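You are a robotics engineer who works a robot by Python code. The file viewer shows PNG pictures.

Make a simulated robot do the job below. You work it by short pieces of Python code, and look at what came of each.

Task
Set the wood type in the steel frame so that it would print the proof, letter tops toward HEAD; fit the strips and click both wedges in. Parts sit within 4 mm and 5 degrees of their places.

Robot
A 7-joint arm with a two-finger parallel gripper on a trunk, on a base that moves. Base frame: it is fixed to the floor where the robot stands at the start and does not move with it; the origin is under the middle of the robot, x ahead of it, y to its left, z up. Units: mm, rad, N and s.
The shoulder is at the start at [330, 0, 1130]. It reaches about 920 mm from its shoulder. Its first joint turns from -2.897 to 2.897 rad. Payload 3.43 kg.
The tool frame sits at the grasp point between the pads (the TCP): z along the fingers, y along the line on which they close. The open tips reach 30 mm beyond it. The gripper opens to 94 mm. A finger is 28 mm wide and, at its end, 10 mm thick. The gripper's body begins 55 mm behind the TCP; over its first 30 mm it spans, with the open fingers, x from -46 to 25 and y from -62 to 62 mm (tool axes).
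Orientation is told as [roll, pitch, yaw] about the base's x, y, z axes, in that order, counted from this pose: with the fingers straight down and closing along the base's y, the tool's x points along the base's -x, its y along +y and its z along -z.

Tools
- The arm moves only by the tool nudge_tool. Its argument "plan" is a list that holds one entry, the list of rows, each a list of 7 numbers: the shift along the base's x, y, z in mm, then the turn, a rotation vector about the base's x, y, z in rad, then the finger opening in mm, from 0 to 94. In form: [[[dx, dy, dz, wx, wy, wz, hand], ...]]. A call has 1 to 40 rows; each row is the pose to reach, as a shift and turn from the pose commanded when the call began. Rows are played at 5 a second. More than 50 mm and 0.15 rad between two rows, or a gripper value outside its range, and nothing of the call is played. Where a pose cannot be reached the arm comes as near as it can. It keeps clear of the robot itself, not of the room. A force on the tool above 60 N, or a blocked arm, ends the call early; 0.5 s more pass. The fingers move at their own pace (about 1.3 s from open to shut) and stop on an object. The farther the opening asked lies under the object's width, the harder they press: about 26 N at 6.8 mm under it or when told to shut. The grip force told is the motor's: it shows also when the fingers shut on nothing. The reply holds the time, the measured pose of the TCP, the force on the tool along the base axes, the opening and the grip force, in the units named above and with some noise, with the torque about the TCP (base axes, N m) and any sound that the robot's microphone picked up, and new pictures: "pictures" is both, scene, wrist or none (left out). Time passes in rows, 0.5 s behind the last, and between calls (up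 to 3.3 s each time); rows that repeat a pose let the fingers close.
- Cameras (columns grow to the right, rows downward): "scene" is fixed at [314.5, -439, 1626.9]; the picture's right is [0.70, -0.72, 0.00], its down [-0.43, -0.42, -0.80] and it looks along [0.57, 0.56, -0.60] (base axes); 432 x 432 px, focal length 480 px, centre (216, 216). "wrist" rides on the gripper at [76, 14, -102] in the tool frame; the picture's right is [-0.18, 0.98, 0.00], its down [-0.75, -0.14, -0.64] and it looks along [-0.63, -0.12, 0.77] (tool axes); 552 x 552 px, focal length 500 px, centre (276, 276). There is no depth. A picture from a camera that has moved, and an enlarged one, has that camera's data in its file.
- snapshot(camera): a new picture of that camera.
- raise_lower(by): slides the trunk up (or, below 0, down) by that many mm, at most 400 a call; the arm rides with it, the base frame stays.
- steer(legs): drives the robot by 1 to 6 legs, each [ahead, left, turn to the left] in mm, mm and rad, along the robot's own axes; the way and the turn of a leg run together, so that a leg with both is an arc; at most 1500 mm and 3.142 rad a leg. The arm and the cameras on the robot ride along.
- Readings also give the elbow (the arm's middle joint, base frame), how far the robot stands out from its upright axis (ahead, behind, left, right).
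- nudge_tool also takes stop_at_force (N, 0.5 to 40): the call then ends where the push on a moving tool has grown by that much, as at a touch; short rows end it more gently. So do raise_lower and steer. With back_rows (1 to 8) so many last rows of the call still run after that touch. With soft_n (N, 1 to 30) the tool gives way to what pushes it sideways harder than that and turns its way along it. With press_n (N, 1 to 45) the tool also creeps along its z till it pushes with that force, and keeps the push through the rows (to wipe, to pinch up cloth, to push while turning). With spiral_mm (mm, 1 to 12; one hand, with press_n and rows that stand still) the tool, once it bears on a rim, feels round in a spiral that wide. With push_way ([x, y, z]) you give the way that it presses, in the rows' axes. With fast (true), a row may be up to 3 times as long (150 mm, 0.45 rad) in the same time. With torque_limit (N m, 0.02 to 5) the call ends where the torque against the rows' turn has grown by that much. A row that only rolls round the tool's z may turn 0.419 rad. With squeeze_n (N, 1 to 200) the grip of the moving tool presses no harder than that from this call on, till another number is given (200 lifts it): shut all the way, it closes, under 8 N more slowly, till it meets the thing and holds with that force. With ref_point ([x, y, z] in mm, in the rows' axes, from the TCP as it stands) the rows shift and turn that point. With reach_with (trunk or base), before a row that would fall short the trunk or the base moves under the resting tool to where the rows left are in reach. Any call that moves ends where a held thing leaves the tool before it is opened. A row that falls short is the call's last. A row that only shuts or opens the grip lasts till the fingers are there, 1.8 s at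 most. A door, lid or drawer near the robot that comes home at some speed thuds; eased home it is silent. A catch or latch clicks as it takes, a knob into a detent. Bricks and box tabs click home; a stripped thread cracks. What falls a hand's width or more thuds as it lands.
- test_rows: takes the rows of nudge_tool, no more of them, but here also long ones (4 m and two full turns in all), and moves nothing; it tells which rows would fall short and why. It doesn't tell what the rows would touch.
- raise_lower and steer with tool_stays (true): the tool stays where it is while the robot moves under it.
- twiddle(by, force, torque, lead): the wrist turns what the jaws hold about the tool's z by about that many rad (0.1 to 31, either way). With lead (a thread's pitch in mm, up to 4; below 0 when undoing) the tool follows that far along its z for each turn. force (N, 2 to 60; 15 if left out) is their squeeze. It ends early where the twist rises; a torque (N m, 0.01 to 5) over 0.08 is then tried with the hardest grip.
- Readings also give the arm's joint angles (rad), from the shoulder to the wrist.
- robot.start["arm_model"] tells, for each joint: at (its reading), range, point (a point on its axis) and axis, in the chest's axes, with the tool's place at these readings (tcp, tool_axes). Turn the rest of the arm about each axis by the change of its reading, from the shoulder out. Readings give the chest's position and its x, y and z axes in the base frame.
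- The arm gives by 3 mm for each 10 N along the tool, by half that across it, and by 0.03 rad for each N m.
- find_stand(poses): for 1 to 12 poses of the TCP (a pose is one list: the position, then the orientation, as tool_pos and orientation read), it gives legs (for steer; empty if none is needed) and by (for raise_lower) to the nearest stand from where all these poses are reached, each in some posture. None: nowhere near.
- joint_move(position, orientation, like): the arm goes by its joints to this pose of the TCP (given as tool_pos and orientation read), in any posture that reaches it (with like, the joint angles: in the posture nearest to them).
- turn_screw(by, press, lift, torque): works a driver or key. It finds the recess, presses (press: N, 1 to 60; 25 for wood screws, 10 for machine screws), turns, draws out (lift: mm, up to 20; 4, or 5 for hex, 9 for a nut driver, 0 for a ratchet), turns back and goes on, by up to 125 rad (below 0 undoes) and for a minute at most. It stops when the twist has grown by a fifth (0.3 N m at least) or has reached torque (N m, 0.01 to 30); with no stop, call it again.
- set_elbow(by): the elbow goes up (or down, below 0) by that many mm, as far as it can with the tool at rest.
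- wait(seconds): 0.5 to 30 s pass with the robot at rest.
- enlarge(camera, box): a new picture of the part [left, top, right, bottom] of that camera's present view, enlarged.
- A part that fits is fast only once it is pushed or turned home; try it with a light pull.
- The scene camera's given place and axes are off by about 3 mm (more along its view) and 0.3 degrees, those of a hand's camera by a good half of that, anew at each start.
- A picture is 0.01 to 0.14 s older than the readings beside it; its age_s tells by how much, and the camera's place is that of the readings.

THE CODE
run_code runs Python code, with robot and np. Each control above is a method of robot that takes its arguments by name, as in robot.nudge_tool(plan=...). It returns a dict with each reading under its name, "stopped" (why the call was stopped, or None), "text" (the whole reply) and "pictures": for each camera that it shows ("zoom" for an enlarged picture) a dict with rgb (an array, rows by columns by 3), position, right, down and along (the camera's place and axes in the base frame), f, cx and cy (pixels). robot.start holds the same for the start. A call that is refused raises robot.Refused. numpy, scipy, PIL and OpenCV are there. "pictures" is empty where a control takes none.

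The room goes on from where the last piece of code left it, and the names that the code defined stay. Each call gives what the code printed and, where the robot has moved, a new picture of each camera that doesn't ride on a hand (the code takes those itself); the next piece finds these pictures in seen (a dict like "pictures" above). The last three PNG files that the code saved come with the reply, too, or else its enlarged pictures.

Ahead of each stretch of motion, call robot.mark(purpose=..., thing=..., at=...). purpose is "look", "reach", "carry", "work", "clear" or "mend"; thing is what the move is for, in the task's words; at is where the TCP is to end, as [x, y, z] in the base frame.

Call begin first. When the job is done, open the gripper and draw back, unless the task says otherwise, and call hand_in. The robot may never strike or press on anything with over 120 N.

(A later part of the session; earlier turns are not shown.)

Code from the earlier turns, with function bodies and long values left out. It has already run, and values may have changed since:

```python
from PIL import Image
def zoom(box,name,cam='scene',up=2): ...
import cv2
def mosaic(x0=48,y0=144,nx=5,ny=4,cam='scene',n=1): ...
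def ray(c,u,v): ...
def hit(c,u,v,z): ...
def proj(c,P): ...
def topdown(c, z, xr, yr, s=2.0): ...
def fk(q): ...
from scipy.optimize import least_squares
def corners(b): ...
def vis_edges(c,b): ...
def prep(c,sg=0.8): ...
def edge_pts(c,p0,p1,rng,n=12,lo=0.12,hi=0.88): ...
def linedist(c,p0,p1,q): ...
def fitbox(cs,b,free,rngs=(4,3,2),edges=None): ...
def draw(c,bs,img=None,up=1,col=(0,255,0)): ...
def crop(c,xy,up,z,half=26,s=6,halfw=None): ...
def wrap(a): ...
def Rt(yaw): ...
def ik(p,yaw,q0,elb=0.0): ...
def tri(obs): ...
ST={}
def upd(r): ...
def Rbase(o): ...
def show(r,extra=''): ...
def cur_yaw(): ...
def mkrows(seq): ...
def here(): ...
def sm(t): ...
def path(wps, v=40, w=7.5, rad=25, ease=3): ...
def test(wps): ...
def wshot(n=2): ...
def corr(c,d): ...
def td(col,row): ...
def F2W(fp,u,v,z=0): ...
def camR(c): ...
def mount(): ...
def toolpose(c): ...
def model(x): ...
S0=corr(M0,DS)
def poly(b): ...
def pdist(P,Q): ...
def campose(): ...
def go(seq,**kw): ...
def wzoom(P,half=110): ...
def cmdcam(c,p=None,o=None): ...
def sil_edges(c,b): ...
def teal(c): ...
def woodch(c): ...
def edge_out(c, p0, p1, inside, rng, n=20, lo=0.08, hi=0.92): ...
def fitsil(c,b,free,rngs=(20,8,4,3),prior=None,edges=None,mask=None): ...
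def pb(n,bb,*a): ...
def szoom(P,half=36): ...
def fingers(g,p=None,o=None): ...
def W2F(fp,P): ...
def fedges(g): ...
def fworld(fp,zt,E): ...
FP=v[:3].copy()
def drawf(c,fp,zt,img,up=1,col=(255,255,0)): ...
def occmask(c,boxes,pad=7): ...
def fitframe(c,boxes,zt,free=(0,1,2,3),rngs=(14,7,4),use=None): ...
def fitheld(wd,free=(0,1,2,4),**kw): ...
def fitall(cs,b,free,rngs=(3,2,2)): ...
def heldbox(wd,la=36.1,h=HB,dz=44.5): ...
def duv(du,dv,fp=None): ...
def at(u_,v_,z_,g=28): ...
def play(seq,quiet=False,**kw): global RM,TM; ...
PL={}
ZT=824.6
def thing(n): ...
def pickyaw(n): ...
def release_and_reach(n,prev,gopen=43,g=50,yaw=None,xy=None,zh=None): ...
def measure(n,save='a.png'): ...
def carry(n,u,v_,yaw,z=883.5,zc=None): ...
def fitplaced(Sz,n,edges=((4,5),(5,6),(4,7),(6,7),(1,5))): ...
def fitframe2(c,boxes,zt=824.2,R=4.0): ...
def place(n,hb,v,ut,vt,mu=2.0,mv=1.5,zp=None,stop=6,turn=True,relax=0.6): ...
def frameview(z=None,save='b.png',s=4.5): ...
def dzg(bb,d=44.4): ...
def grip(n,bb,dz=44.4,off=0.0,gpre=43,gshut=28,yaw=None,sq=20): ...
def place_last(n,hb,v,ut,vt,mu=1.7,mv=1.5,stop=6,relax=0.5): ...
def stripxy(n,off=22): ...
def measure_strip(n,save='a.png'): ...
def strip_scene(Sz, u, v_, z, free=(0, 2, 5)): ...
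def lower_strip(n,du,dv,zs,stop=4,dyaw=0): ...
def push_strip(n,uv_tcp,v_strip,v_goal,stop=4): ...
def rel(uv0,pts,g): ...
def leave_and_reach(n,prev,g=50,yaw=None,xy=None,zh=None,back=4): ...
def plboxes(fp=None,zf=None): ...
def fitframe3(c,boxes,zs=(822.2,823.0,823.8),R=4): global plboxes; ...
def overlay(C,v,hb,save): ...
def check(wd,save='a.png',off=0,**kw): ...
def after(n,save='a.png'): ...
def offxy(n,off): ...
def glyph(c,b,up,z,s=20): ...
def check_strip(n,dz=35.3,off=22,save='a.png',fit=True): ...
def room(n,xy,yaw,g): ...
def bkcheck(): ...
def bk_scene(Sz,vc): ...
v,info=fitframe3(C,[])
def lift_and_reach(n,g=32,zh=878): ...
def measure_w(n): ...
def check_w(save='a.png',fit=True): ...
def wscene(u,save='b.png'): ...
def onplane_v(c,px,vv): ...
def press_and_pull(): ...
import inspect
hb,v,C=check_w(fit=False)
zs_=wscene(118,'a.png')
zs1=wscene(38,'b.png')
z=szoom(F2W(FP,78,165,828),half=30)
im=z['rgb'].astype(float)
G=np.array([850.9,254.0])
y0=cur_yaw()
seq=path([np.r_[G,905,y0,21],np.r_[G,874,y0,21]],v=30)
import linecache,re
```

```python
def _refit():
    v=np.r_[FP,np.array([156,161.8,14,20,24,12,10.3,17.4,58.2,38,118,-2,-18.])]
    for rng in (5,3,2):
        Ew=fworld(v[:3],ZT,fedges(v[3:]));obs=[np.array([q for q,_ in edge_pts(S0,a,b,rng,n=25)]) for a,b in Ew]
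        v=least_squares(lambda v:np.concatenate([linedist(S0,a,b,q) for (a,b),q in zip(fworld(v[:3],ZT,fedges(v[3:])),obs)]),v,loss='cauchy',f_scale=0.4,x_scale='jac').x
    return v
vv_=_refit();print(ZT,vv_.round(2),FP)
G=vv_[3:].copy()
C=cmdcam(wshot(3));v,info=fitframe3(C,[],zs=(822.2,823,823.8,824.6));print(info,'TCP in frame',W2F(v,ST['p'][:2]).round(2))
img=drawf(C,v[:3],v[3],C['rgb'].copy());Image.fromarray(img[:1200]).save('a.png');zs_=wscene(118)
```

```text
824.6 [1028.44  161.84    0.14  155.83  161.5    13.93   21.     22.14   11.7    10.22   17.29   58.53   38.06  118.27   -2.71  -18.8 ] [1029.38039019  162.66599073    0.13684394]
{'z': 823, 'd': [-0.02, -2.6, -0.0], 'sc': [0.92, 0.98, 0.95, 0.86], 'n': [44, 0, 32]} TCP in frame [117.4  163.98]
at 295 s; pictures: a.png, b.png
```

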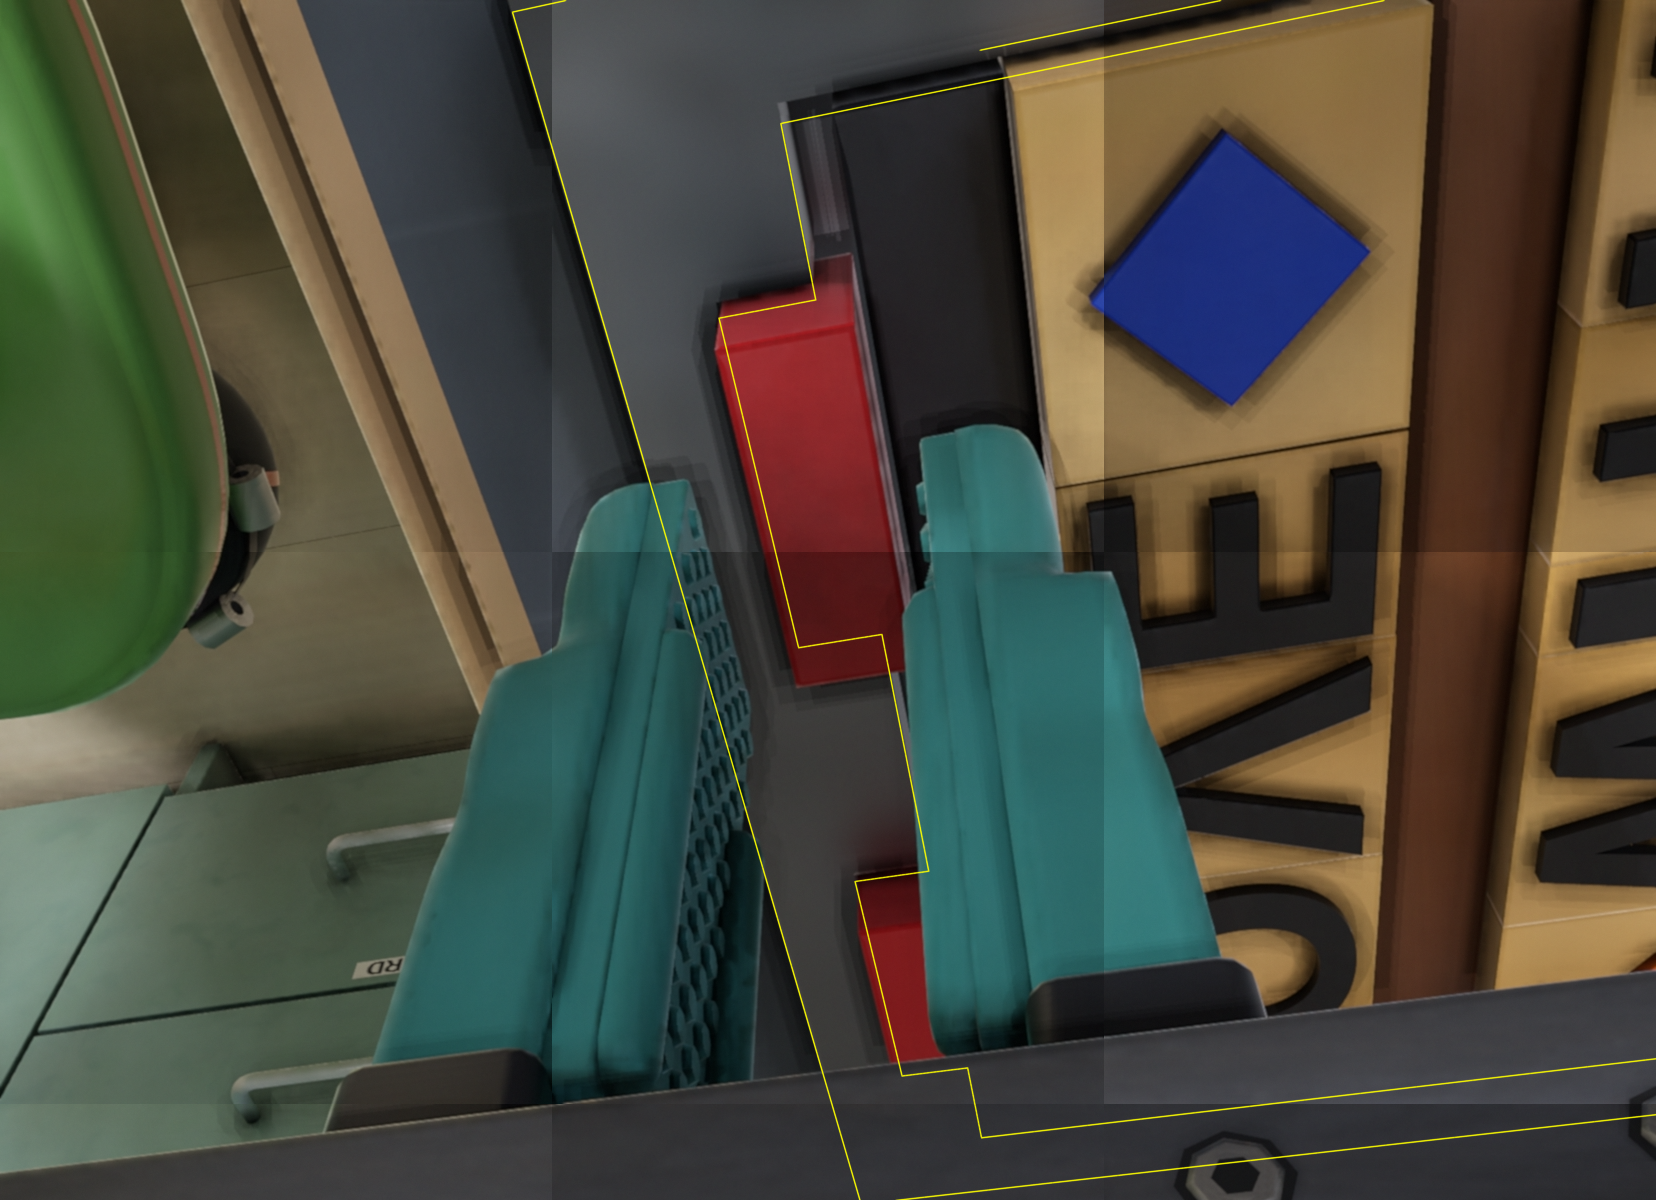

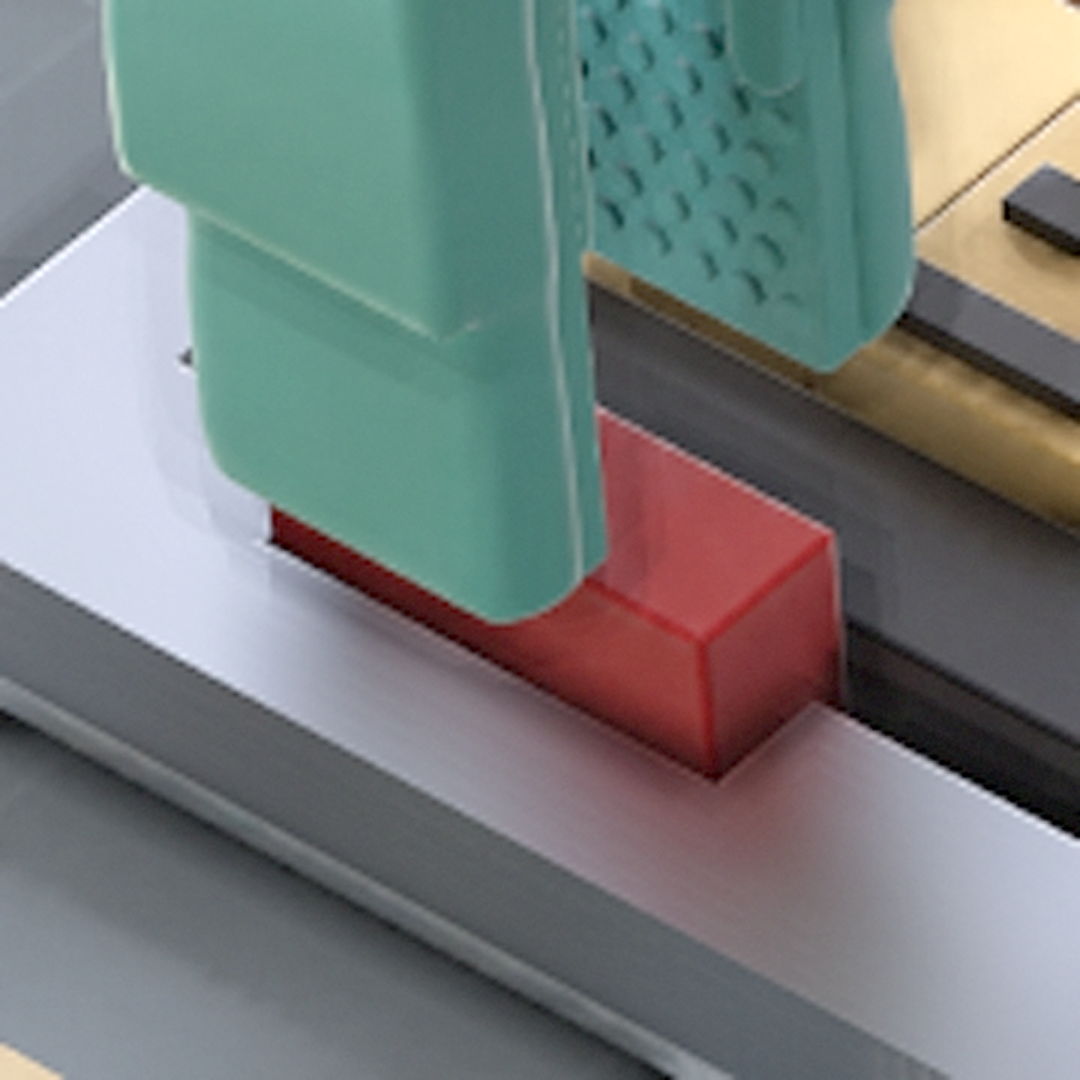

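```python
y0=cur_yaw();p0=ST['p'].copy()+duv(0,0.4)
robot.mark(purpose='mend',thing='red wedge',at=[float(p0[0]),float(p0[1]),860.0])
r=go([np.r_[p0[:2],z,y0,21] for z in (871,866.5,862.5,860.3,859.8)],stop_at_force=5)
if r['stopped'] is None:
    ST['P']=np.zeros(3)
    p1=ST['p'].copy()
    r=go([np.r_[p1,y0,0],np.r_[p1,y0,0]])
zs_=wscene(118)
```

```text
t 296.6 pos [850.  252.6 860.2] err [-0.49 -1.33  0.35  0.11 -0.1  -0.1 ] F [0.1, 0.4, 0.3] T [-0.02, 0.01, 0.0] open 21.1 0.1 q [-1.66  1.42  1.7   2.29 -1.38 -1.57  0.8 ]
t 298.0 pos [850.2 252.8 859.9] err [-0.25 -1.18  0.15  0.11 -0.13 -0.08] F [1.2, 0.6, -1.2] T [0.01, -0.04, 0.02] open 12.5 26.3 q [-1.66  1.42  1.7   2.29 -1.38 -1.57  0.8 ]
   >> mean force: [0.35, 0.14, 0.22]
at 298 s; pictures: scene, b.png
```

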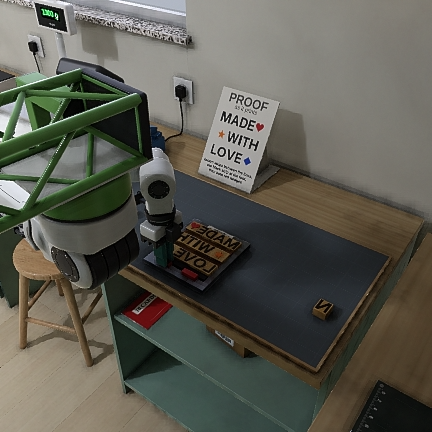

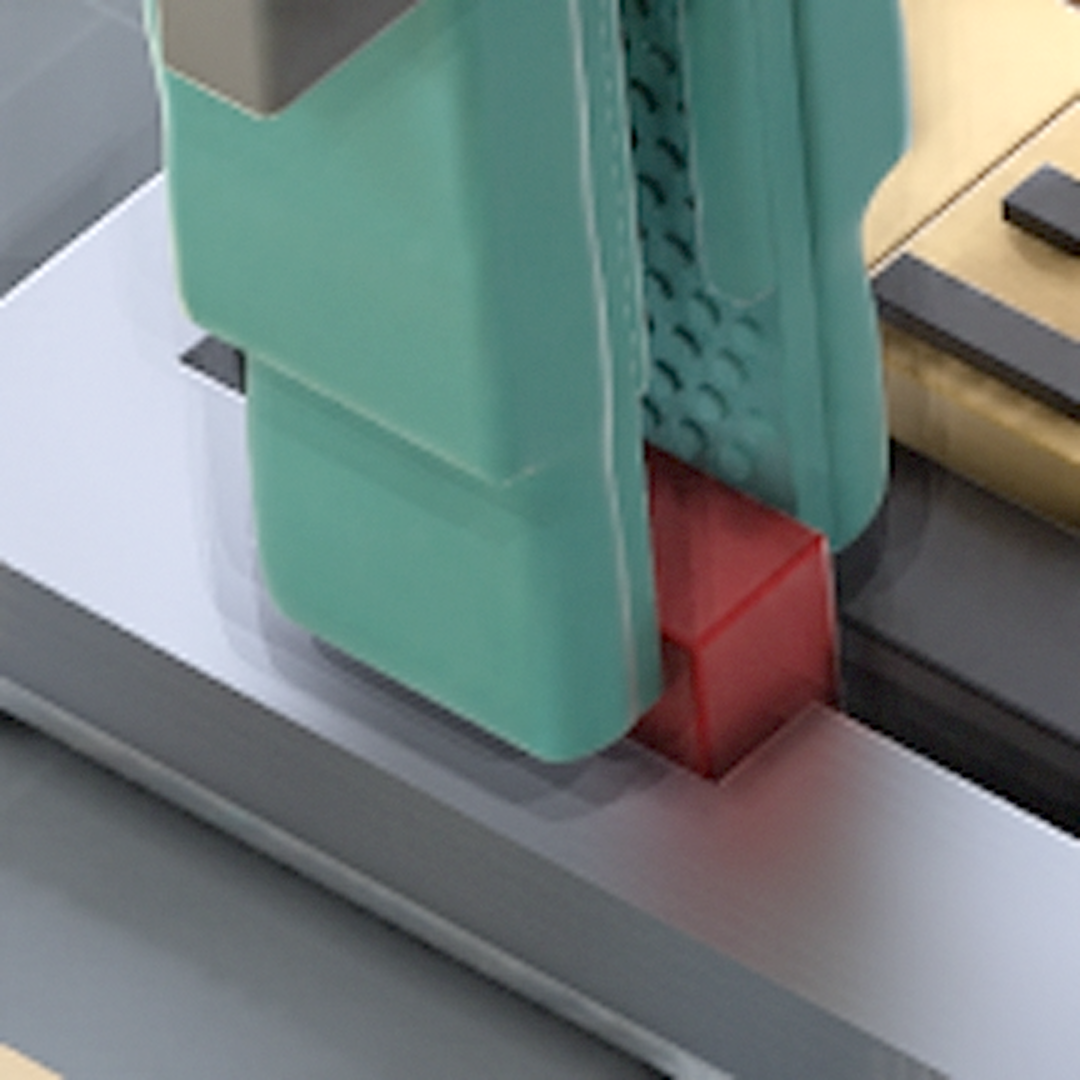

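```python
y0=cur_yaw();p0=ST['p'].copy()
robot.mark(purpose='mend',thing='red wedge',at=[float(p0[0]),float(p0[1]),871.0])
r=go([np.r_[p0[:2],z,y0,0] for z in (861.5,865,868.5,870.5,871)],stop_at_force=12)
hb,v,C=check_w(fit=True);zs_=wscene(118)
```

```text
t 299.2 pos [850.7 253.5 870.7] err [ 0.21 -0.44 -0.31  0.04 -0.08  0.02] F [1.3, -0.4, -0.6] T [0.01, 0.02, 0.03] open 12.5 26.1 q [-1.66  1.44  1.67  2.29 -1.4  -1.58  0.8 ]
held in tool [ -3.27   0.15 -44.52] 0.2 63
{'z': 823, 'd': [-0.12, -1.73, -0.02], 'sc': [0.9, 0.98, 0.96, 0.87], 'n': [31]}
centre in frame [119.79 164.23] yaw -0.12 bottom over rim 3.48
at 299 s; pictures: scene, a.png, b.png
```

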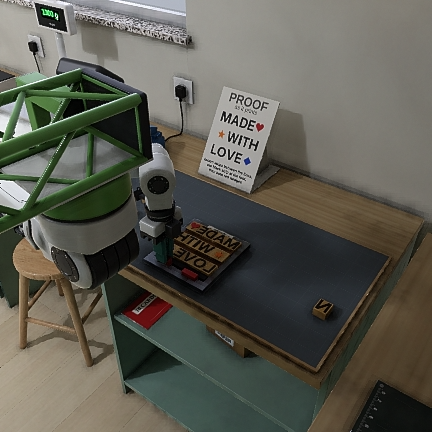

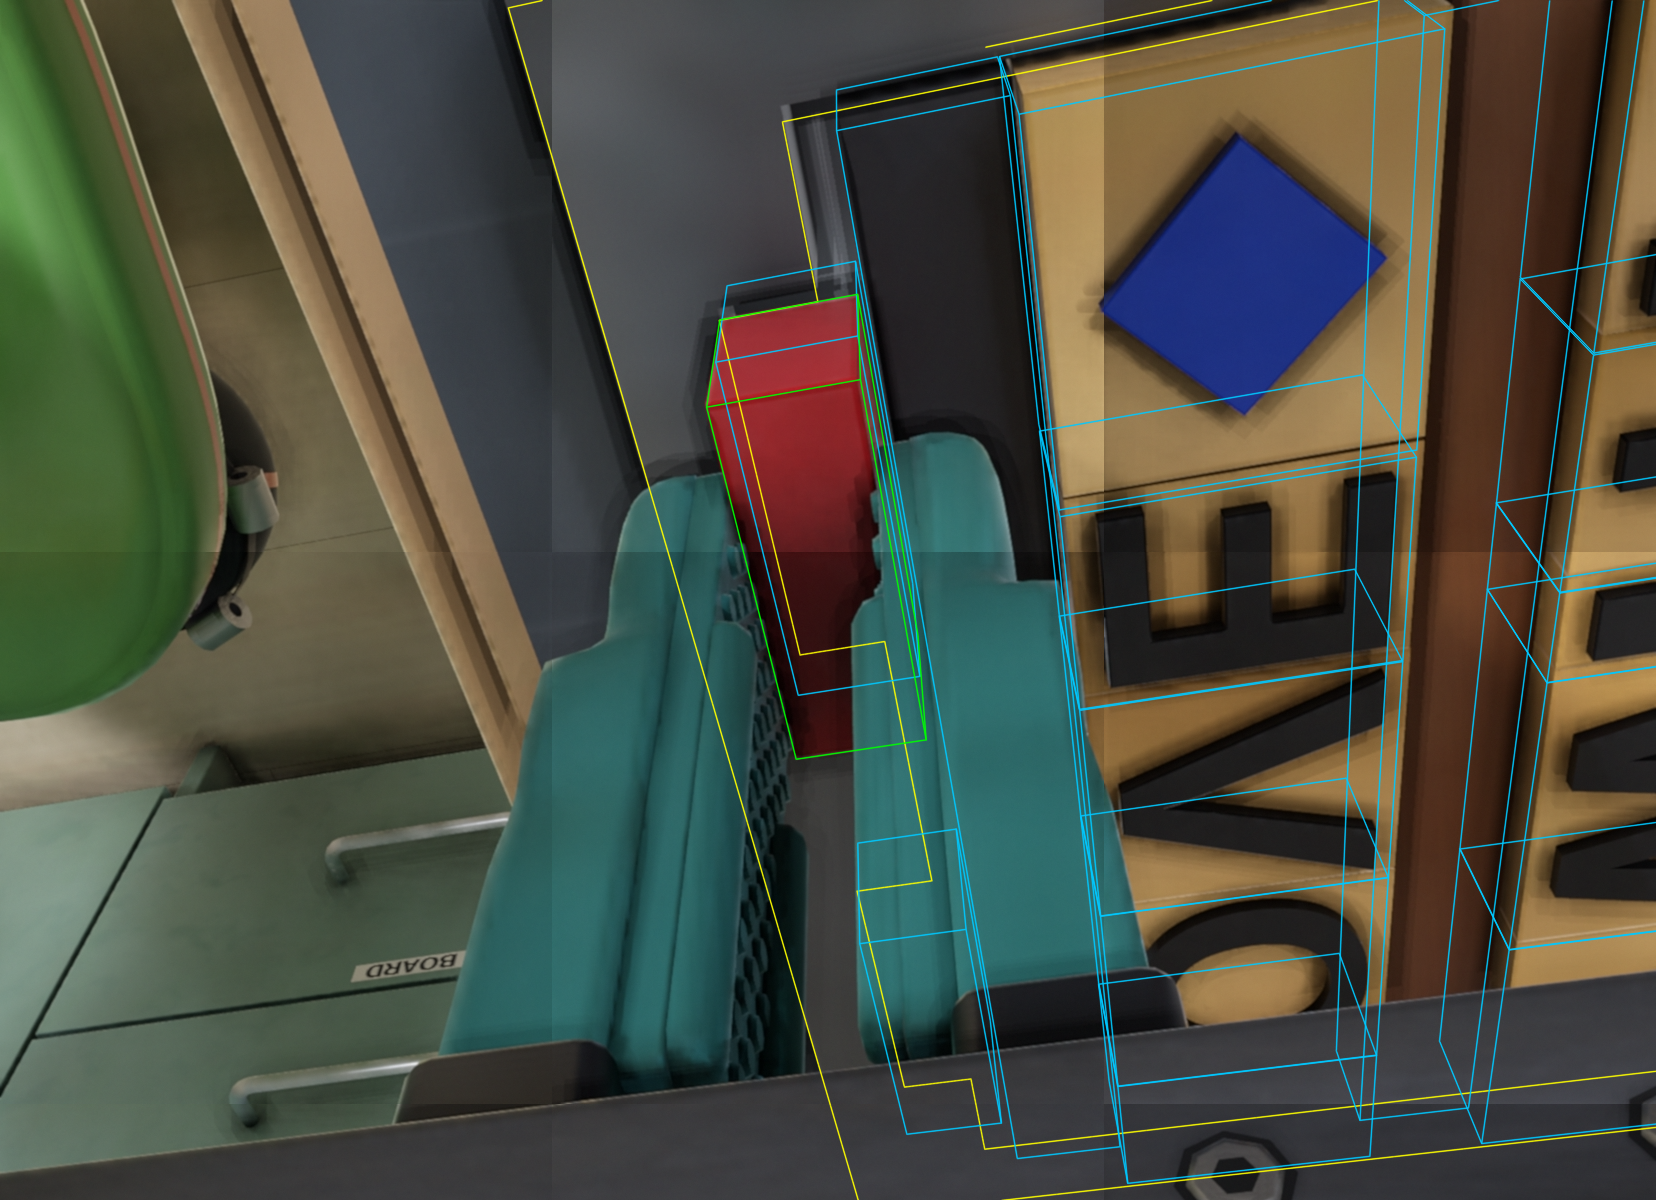

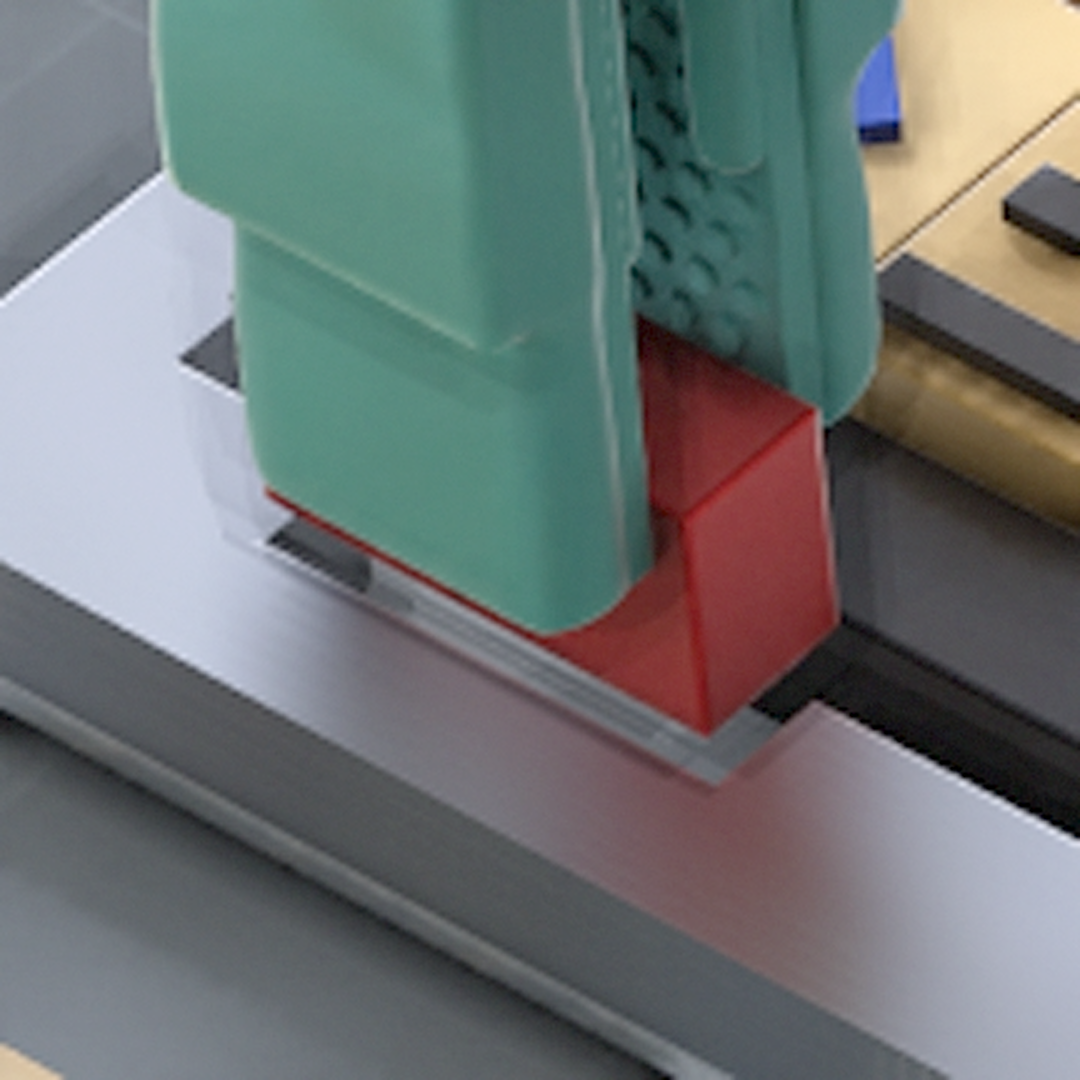

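```python
for px in [(264,496),(709,738)]:
    print([onplane_v(zs_,np.array(px)/2.5,vv) for vv in (170.3,170.7,171.1)])
PL.pop('w2',None)
tgt=ST['p']+duv(-0.5,0)
robot.mark(purpose='mend',thing='red wedge',at=[float(tgt[0]),float(tgt[1]),858.0])
r=go(rel((0,0),[(-0.4,0,870.0),(-0.5,0.05,869.0)],0),stop_at_force=3)
hb,v,C=check_w(fit=False);zs_=wscene(118)
```

```text
[array([139.15,   3.2 ]), array([138.74,   3.72]), array([138.32,   4.24])]
[array([99.05,  2.82]), array([98.66,  3.34]), array([98.27,  3.86])]
t 299.9 pos [850.5 252.5 869. ] err [-0.04 -0.9  -0.04  0.07 -0.16 -0.13] F [-0.9, -0.3, -0.8] T [-0.02, -0.01, 0.01] open 12.5 26.4 q [-1.66  1.44  1.67  2.3  -1.4  -1.58  0.8 ]
{'z': 823, 'd': [0.5, -1.24, -0.03], 'sc': [0.9, 0.95, 0.93, 0.84], 'n': [40]}
centre in frame [118.89 164.97] yaw -0.18 bottom over rim 1.48
at 300 s; pictures: scene, a.png, b.png
```

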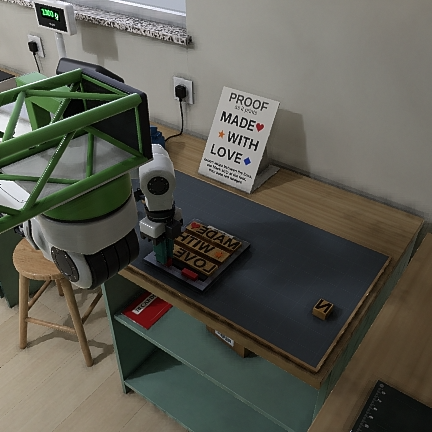

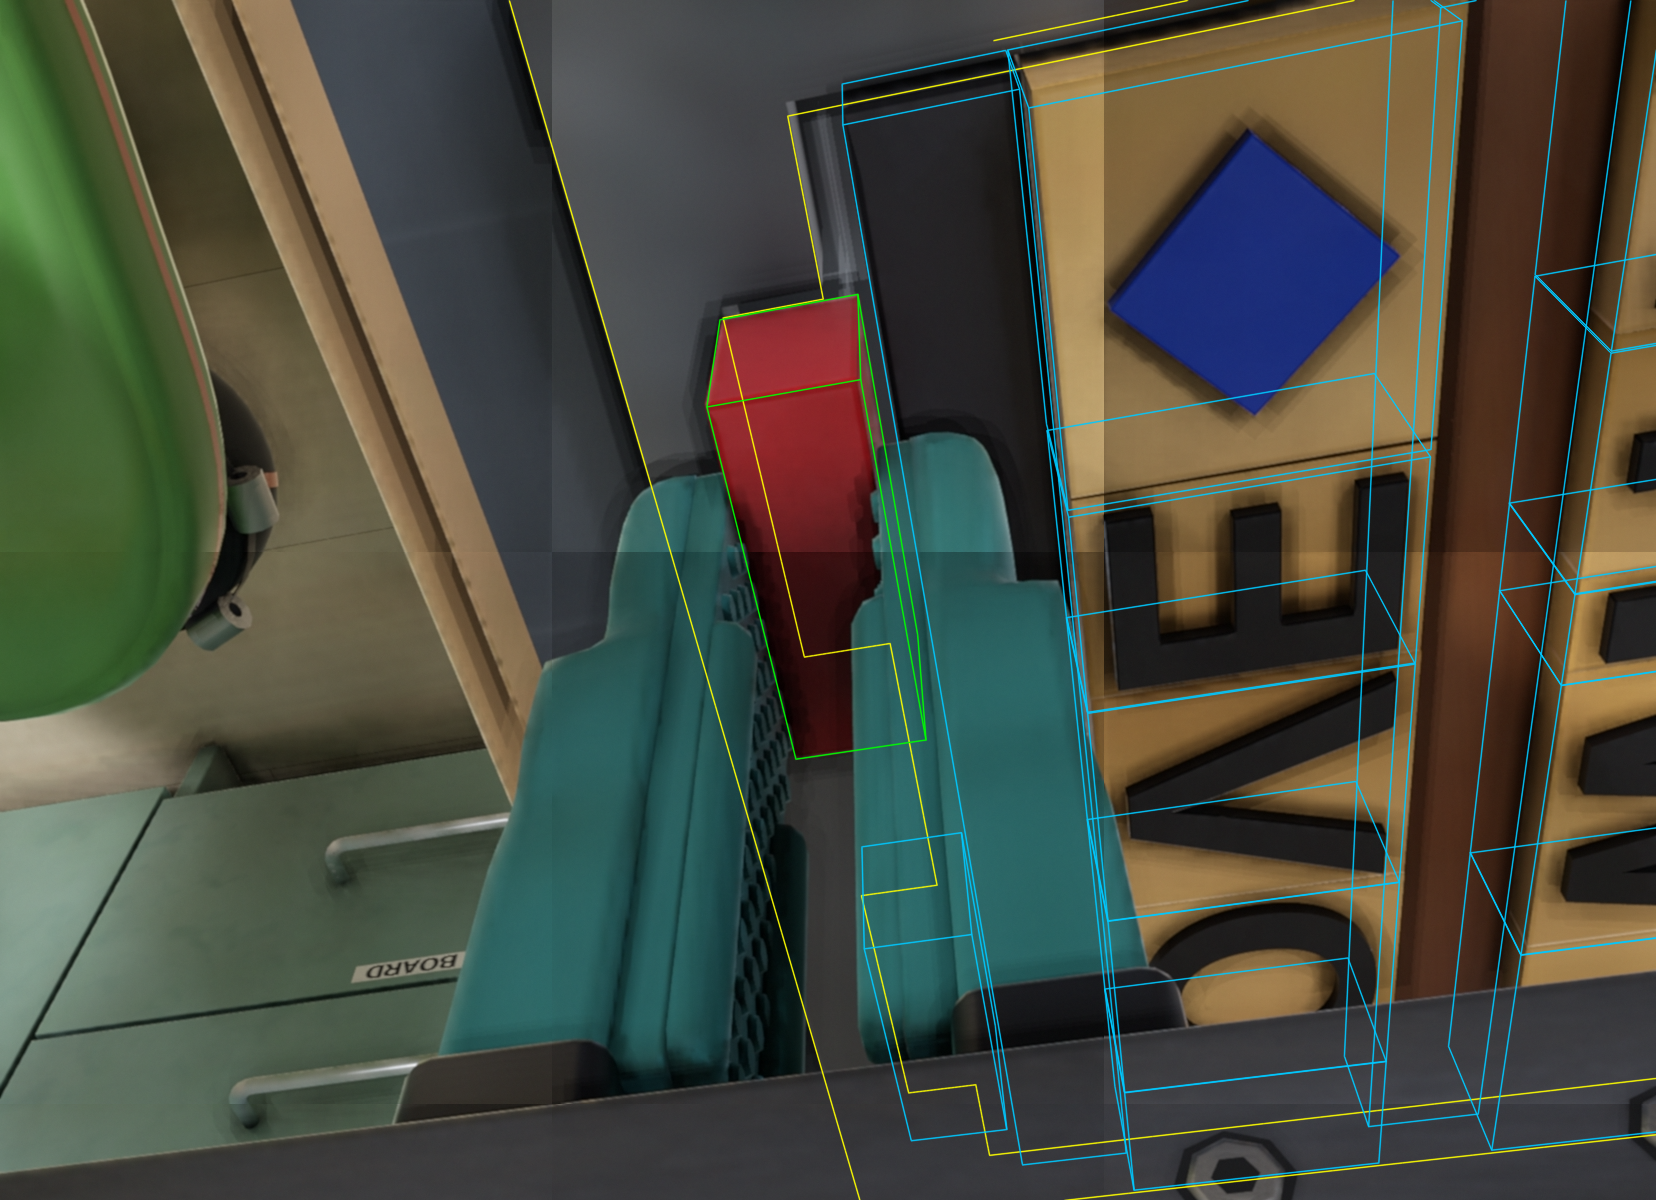

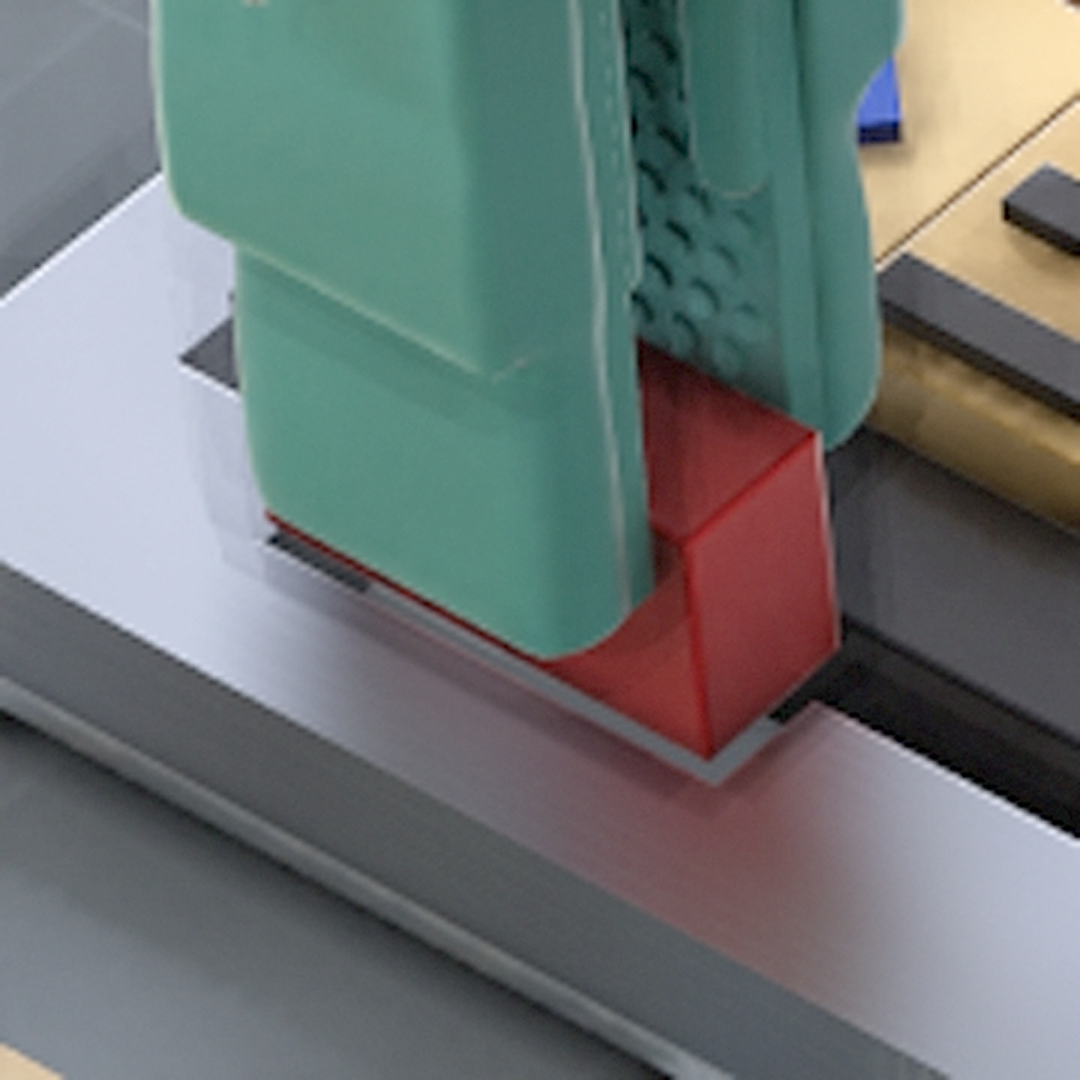

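```python
r=go(rel((0,0),[(-0.55,-0.2,868.4),(-0.55,-0.2,866.8),(-0.55,-0.2,864.8),(-0.55,-0.2,862.5)],0),stop_at_force=4)
if r['stopped'] is None and r['wrist_force'][2]<2.5:
    p0=ST['p'].copy();y0=cur_yaw();ST['P']=np.zeros(3)
    robot.mark(purpose='work',thing='red wedge',at=[float(p0[0]),float(p0[1]),857.5])
    r=go([np.r_[p0[:2],z,y0,0] for z in (860.5,858,855.8,854.2,853.5)],stop_at_force=16)
    print(r['stopped'])
zs_=wscene(118)
```

```text
t 301.1 pos [850.5 252.8 862.9] err [-0.25 -0.07  0.43  0.04 -0.17 -0.04] F [-0.2, -0.7, 0.0] T [-0.01, 0.01, -0.02] open 12.5 26.2 q [-1.65  1.43  1.69  2.29 -1.38 -1.58  0.8 ]
t 302.3 pos [850.6 253.9 858.2] err [-0.18  1.    4.68  0.12 -0.06 -0.02] F [-0.9, -0.1, 12.6] T [0.0, 0.09, 0.0] open 12.5 26.0 q [-1.66  1.42  1.7   2.29 -1.37 -1.57  0.8 ]
   >> heard: snap
None
at 302 s; pictures: scene, b.png
```

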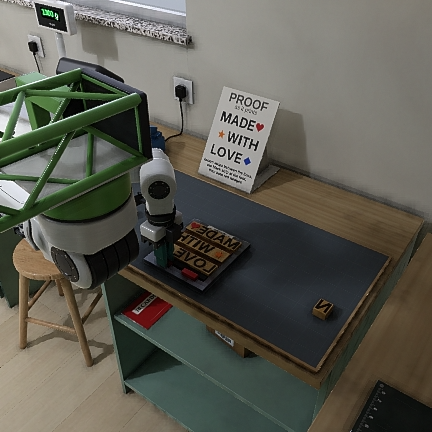

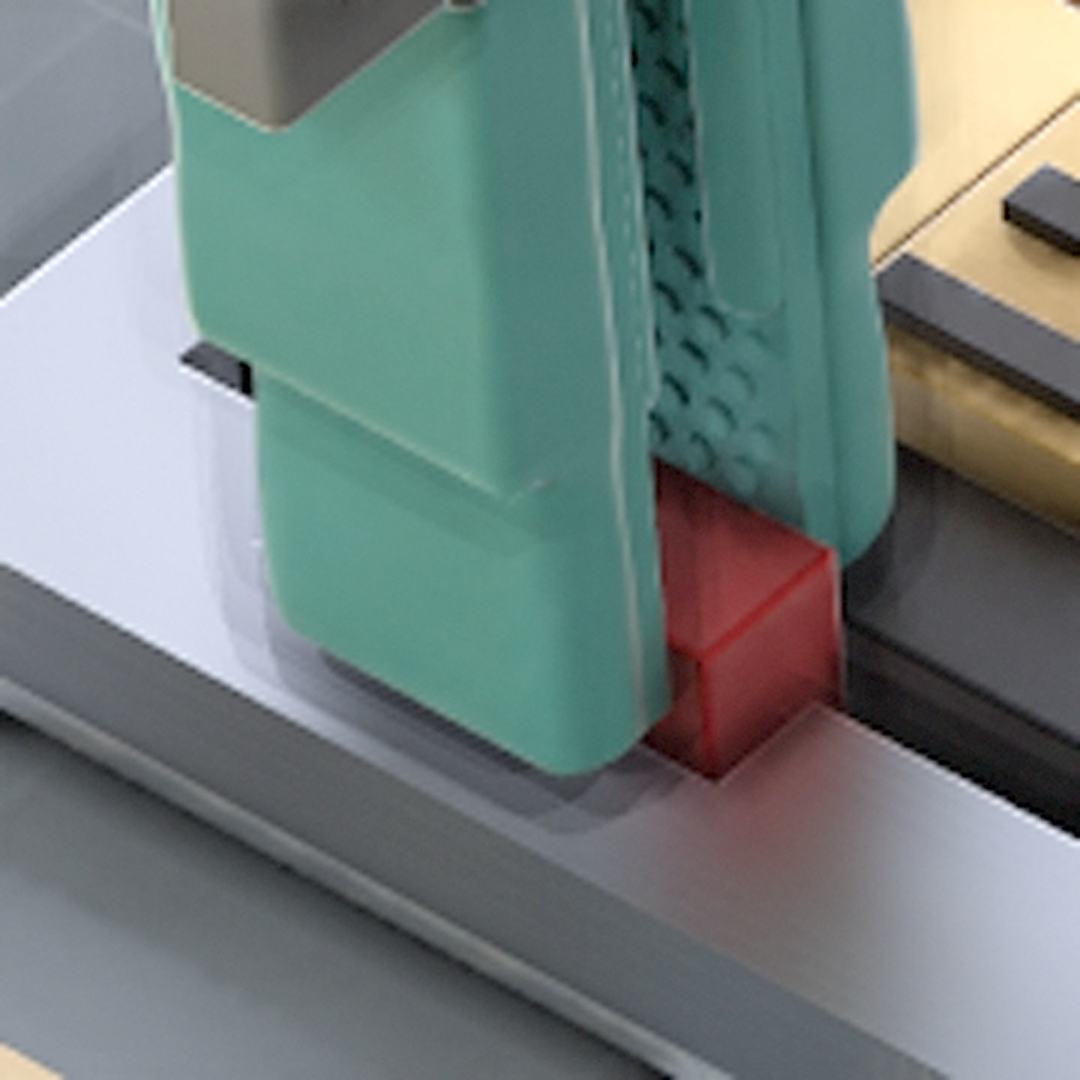

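```python
p0=ST['p'].copy();y0=cur_yaw();ST['P']=np.zeros(3)
robot.mark(purpose='work',thing='red wedge',at=[float(p0[0]),float(p0[1]),859.2])
r=go([np.r_[p0[:2],z,y0,0] for z in (855.3,857.2,858.6,859.2)])
za=wscene(118,'a.png')
ST['P']=np.zeros(3)
r=go([np.r_[p0[:2],z,y0,0] for z in (858.3,857.6)])
zs_=wscene(118)
```

```text
t 303.3 pos [850.6 253.9 858.3] err [-0.18  1.01 -0.94  0.08 -0.05  0.01] F [0.2, -0.3, -2.5] T [0.01, 0.02, 0.01] open 12.5 26.1 q [-1.66  1.42  1.7   2.29 -1.37 -1.57  0.8 ]
t 303.8 pos [850.6 253.9 858.3] err [-0.18  1.02  0.66  0.08 -0.06 -0.  ] F [-0.6, 0.6, -0.3] T [-0.04, 0.02, -0.01] open 12.5 25.9 q [-1.66  1.42  1.7   2.29 -1.37 -1.57  0.8 ]
at 304 s; pictures: scene, a.png, b.png
```

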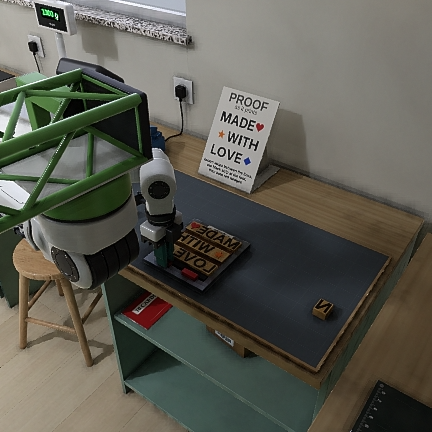

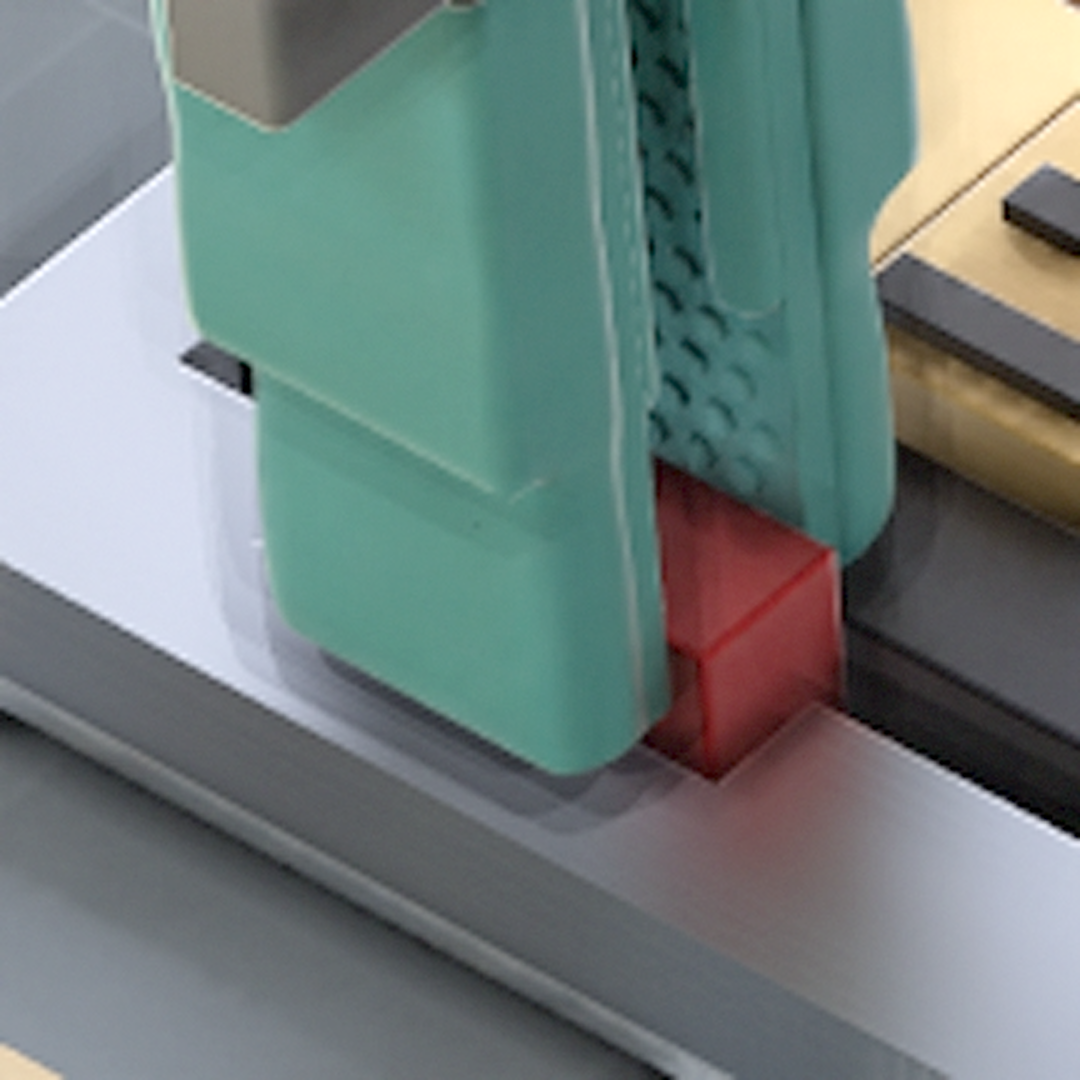

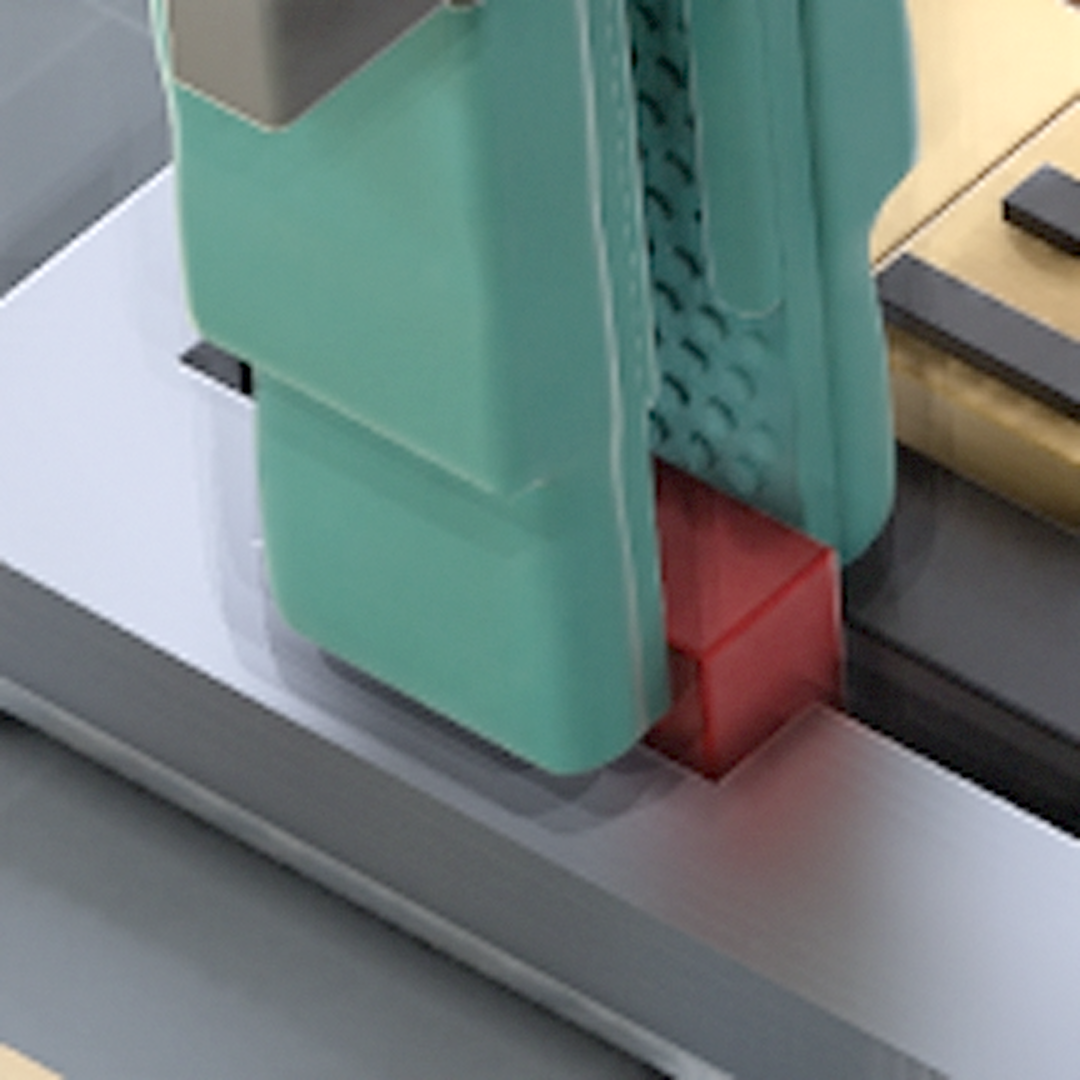

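```python
p0=ST['p'].copy();y0=cur_yaw();ST['P']=np.zeros(3)
robot.mark(purpose='clear',thing='red wedge',at=[865.,335.,955.])
r=go([np.r_[p0,y0,21]])
if r['opening']>18 and 'heard' not in r['text']:
    r=go(path([np.r_[p0[:2],885,y0,21],np.r_[p0[:2],915,y0,34],np.r_[865.,335.,955.,y0,70]],v=30))
zs_=wscene(118,'a.png');zs1=wscene(38,'c.png')
PL['w2']=(118.1,164.6,14,40,20.2)
Sz=frameview()
```

```text
t 304.6 pos [851.4 254.5 857.3] err [ 0.63  1.6  -0.26  0.05 -0.07 -0.06] F [0.2, -0.3, -1.0] T [0.0, -0.02, 0.01] open 20.5 0.0 q [-1.66  1.42  1.7   2.29 -1.37 -1.57  0.8 ]
   >> mean force: [0.16, -0.24, 0.72]
t 307.5 pos [865.  335.1 954.6] err [ 0.04  0.11 -0.41 -0.19 -0.1  -0.08] F [0.6, -0.3, 0.0] T [0.01, 0.05, 0.0] open 73.3 0.0 q [-1.75  1.55  1.47  2.11 -1.6  -1.66  1.09]
at 308 s; pictures: scene, a.png, c.png, b.png
```

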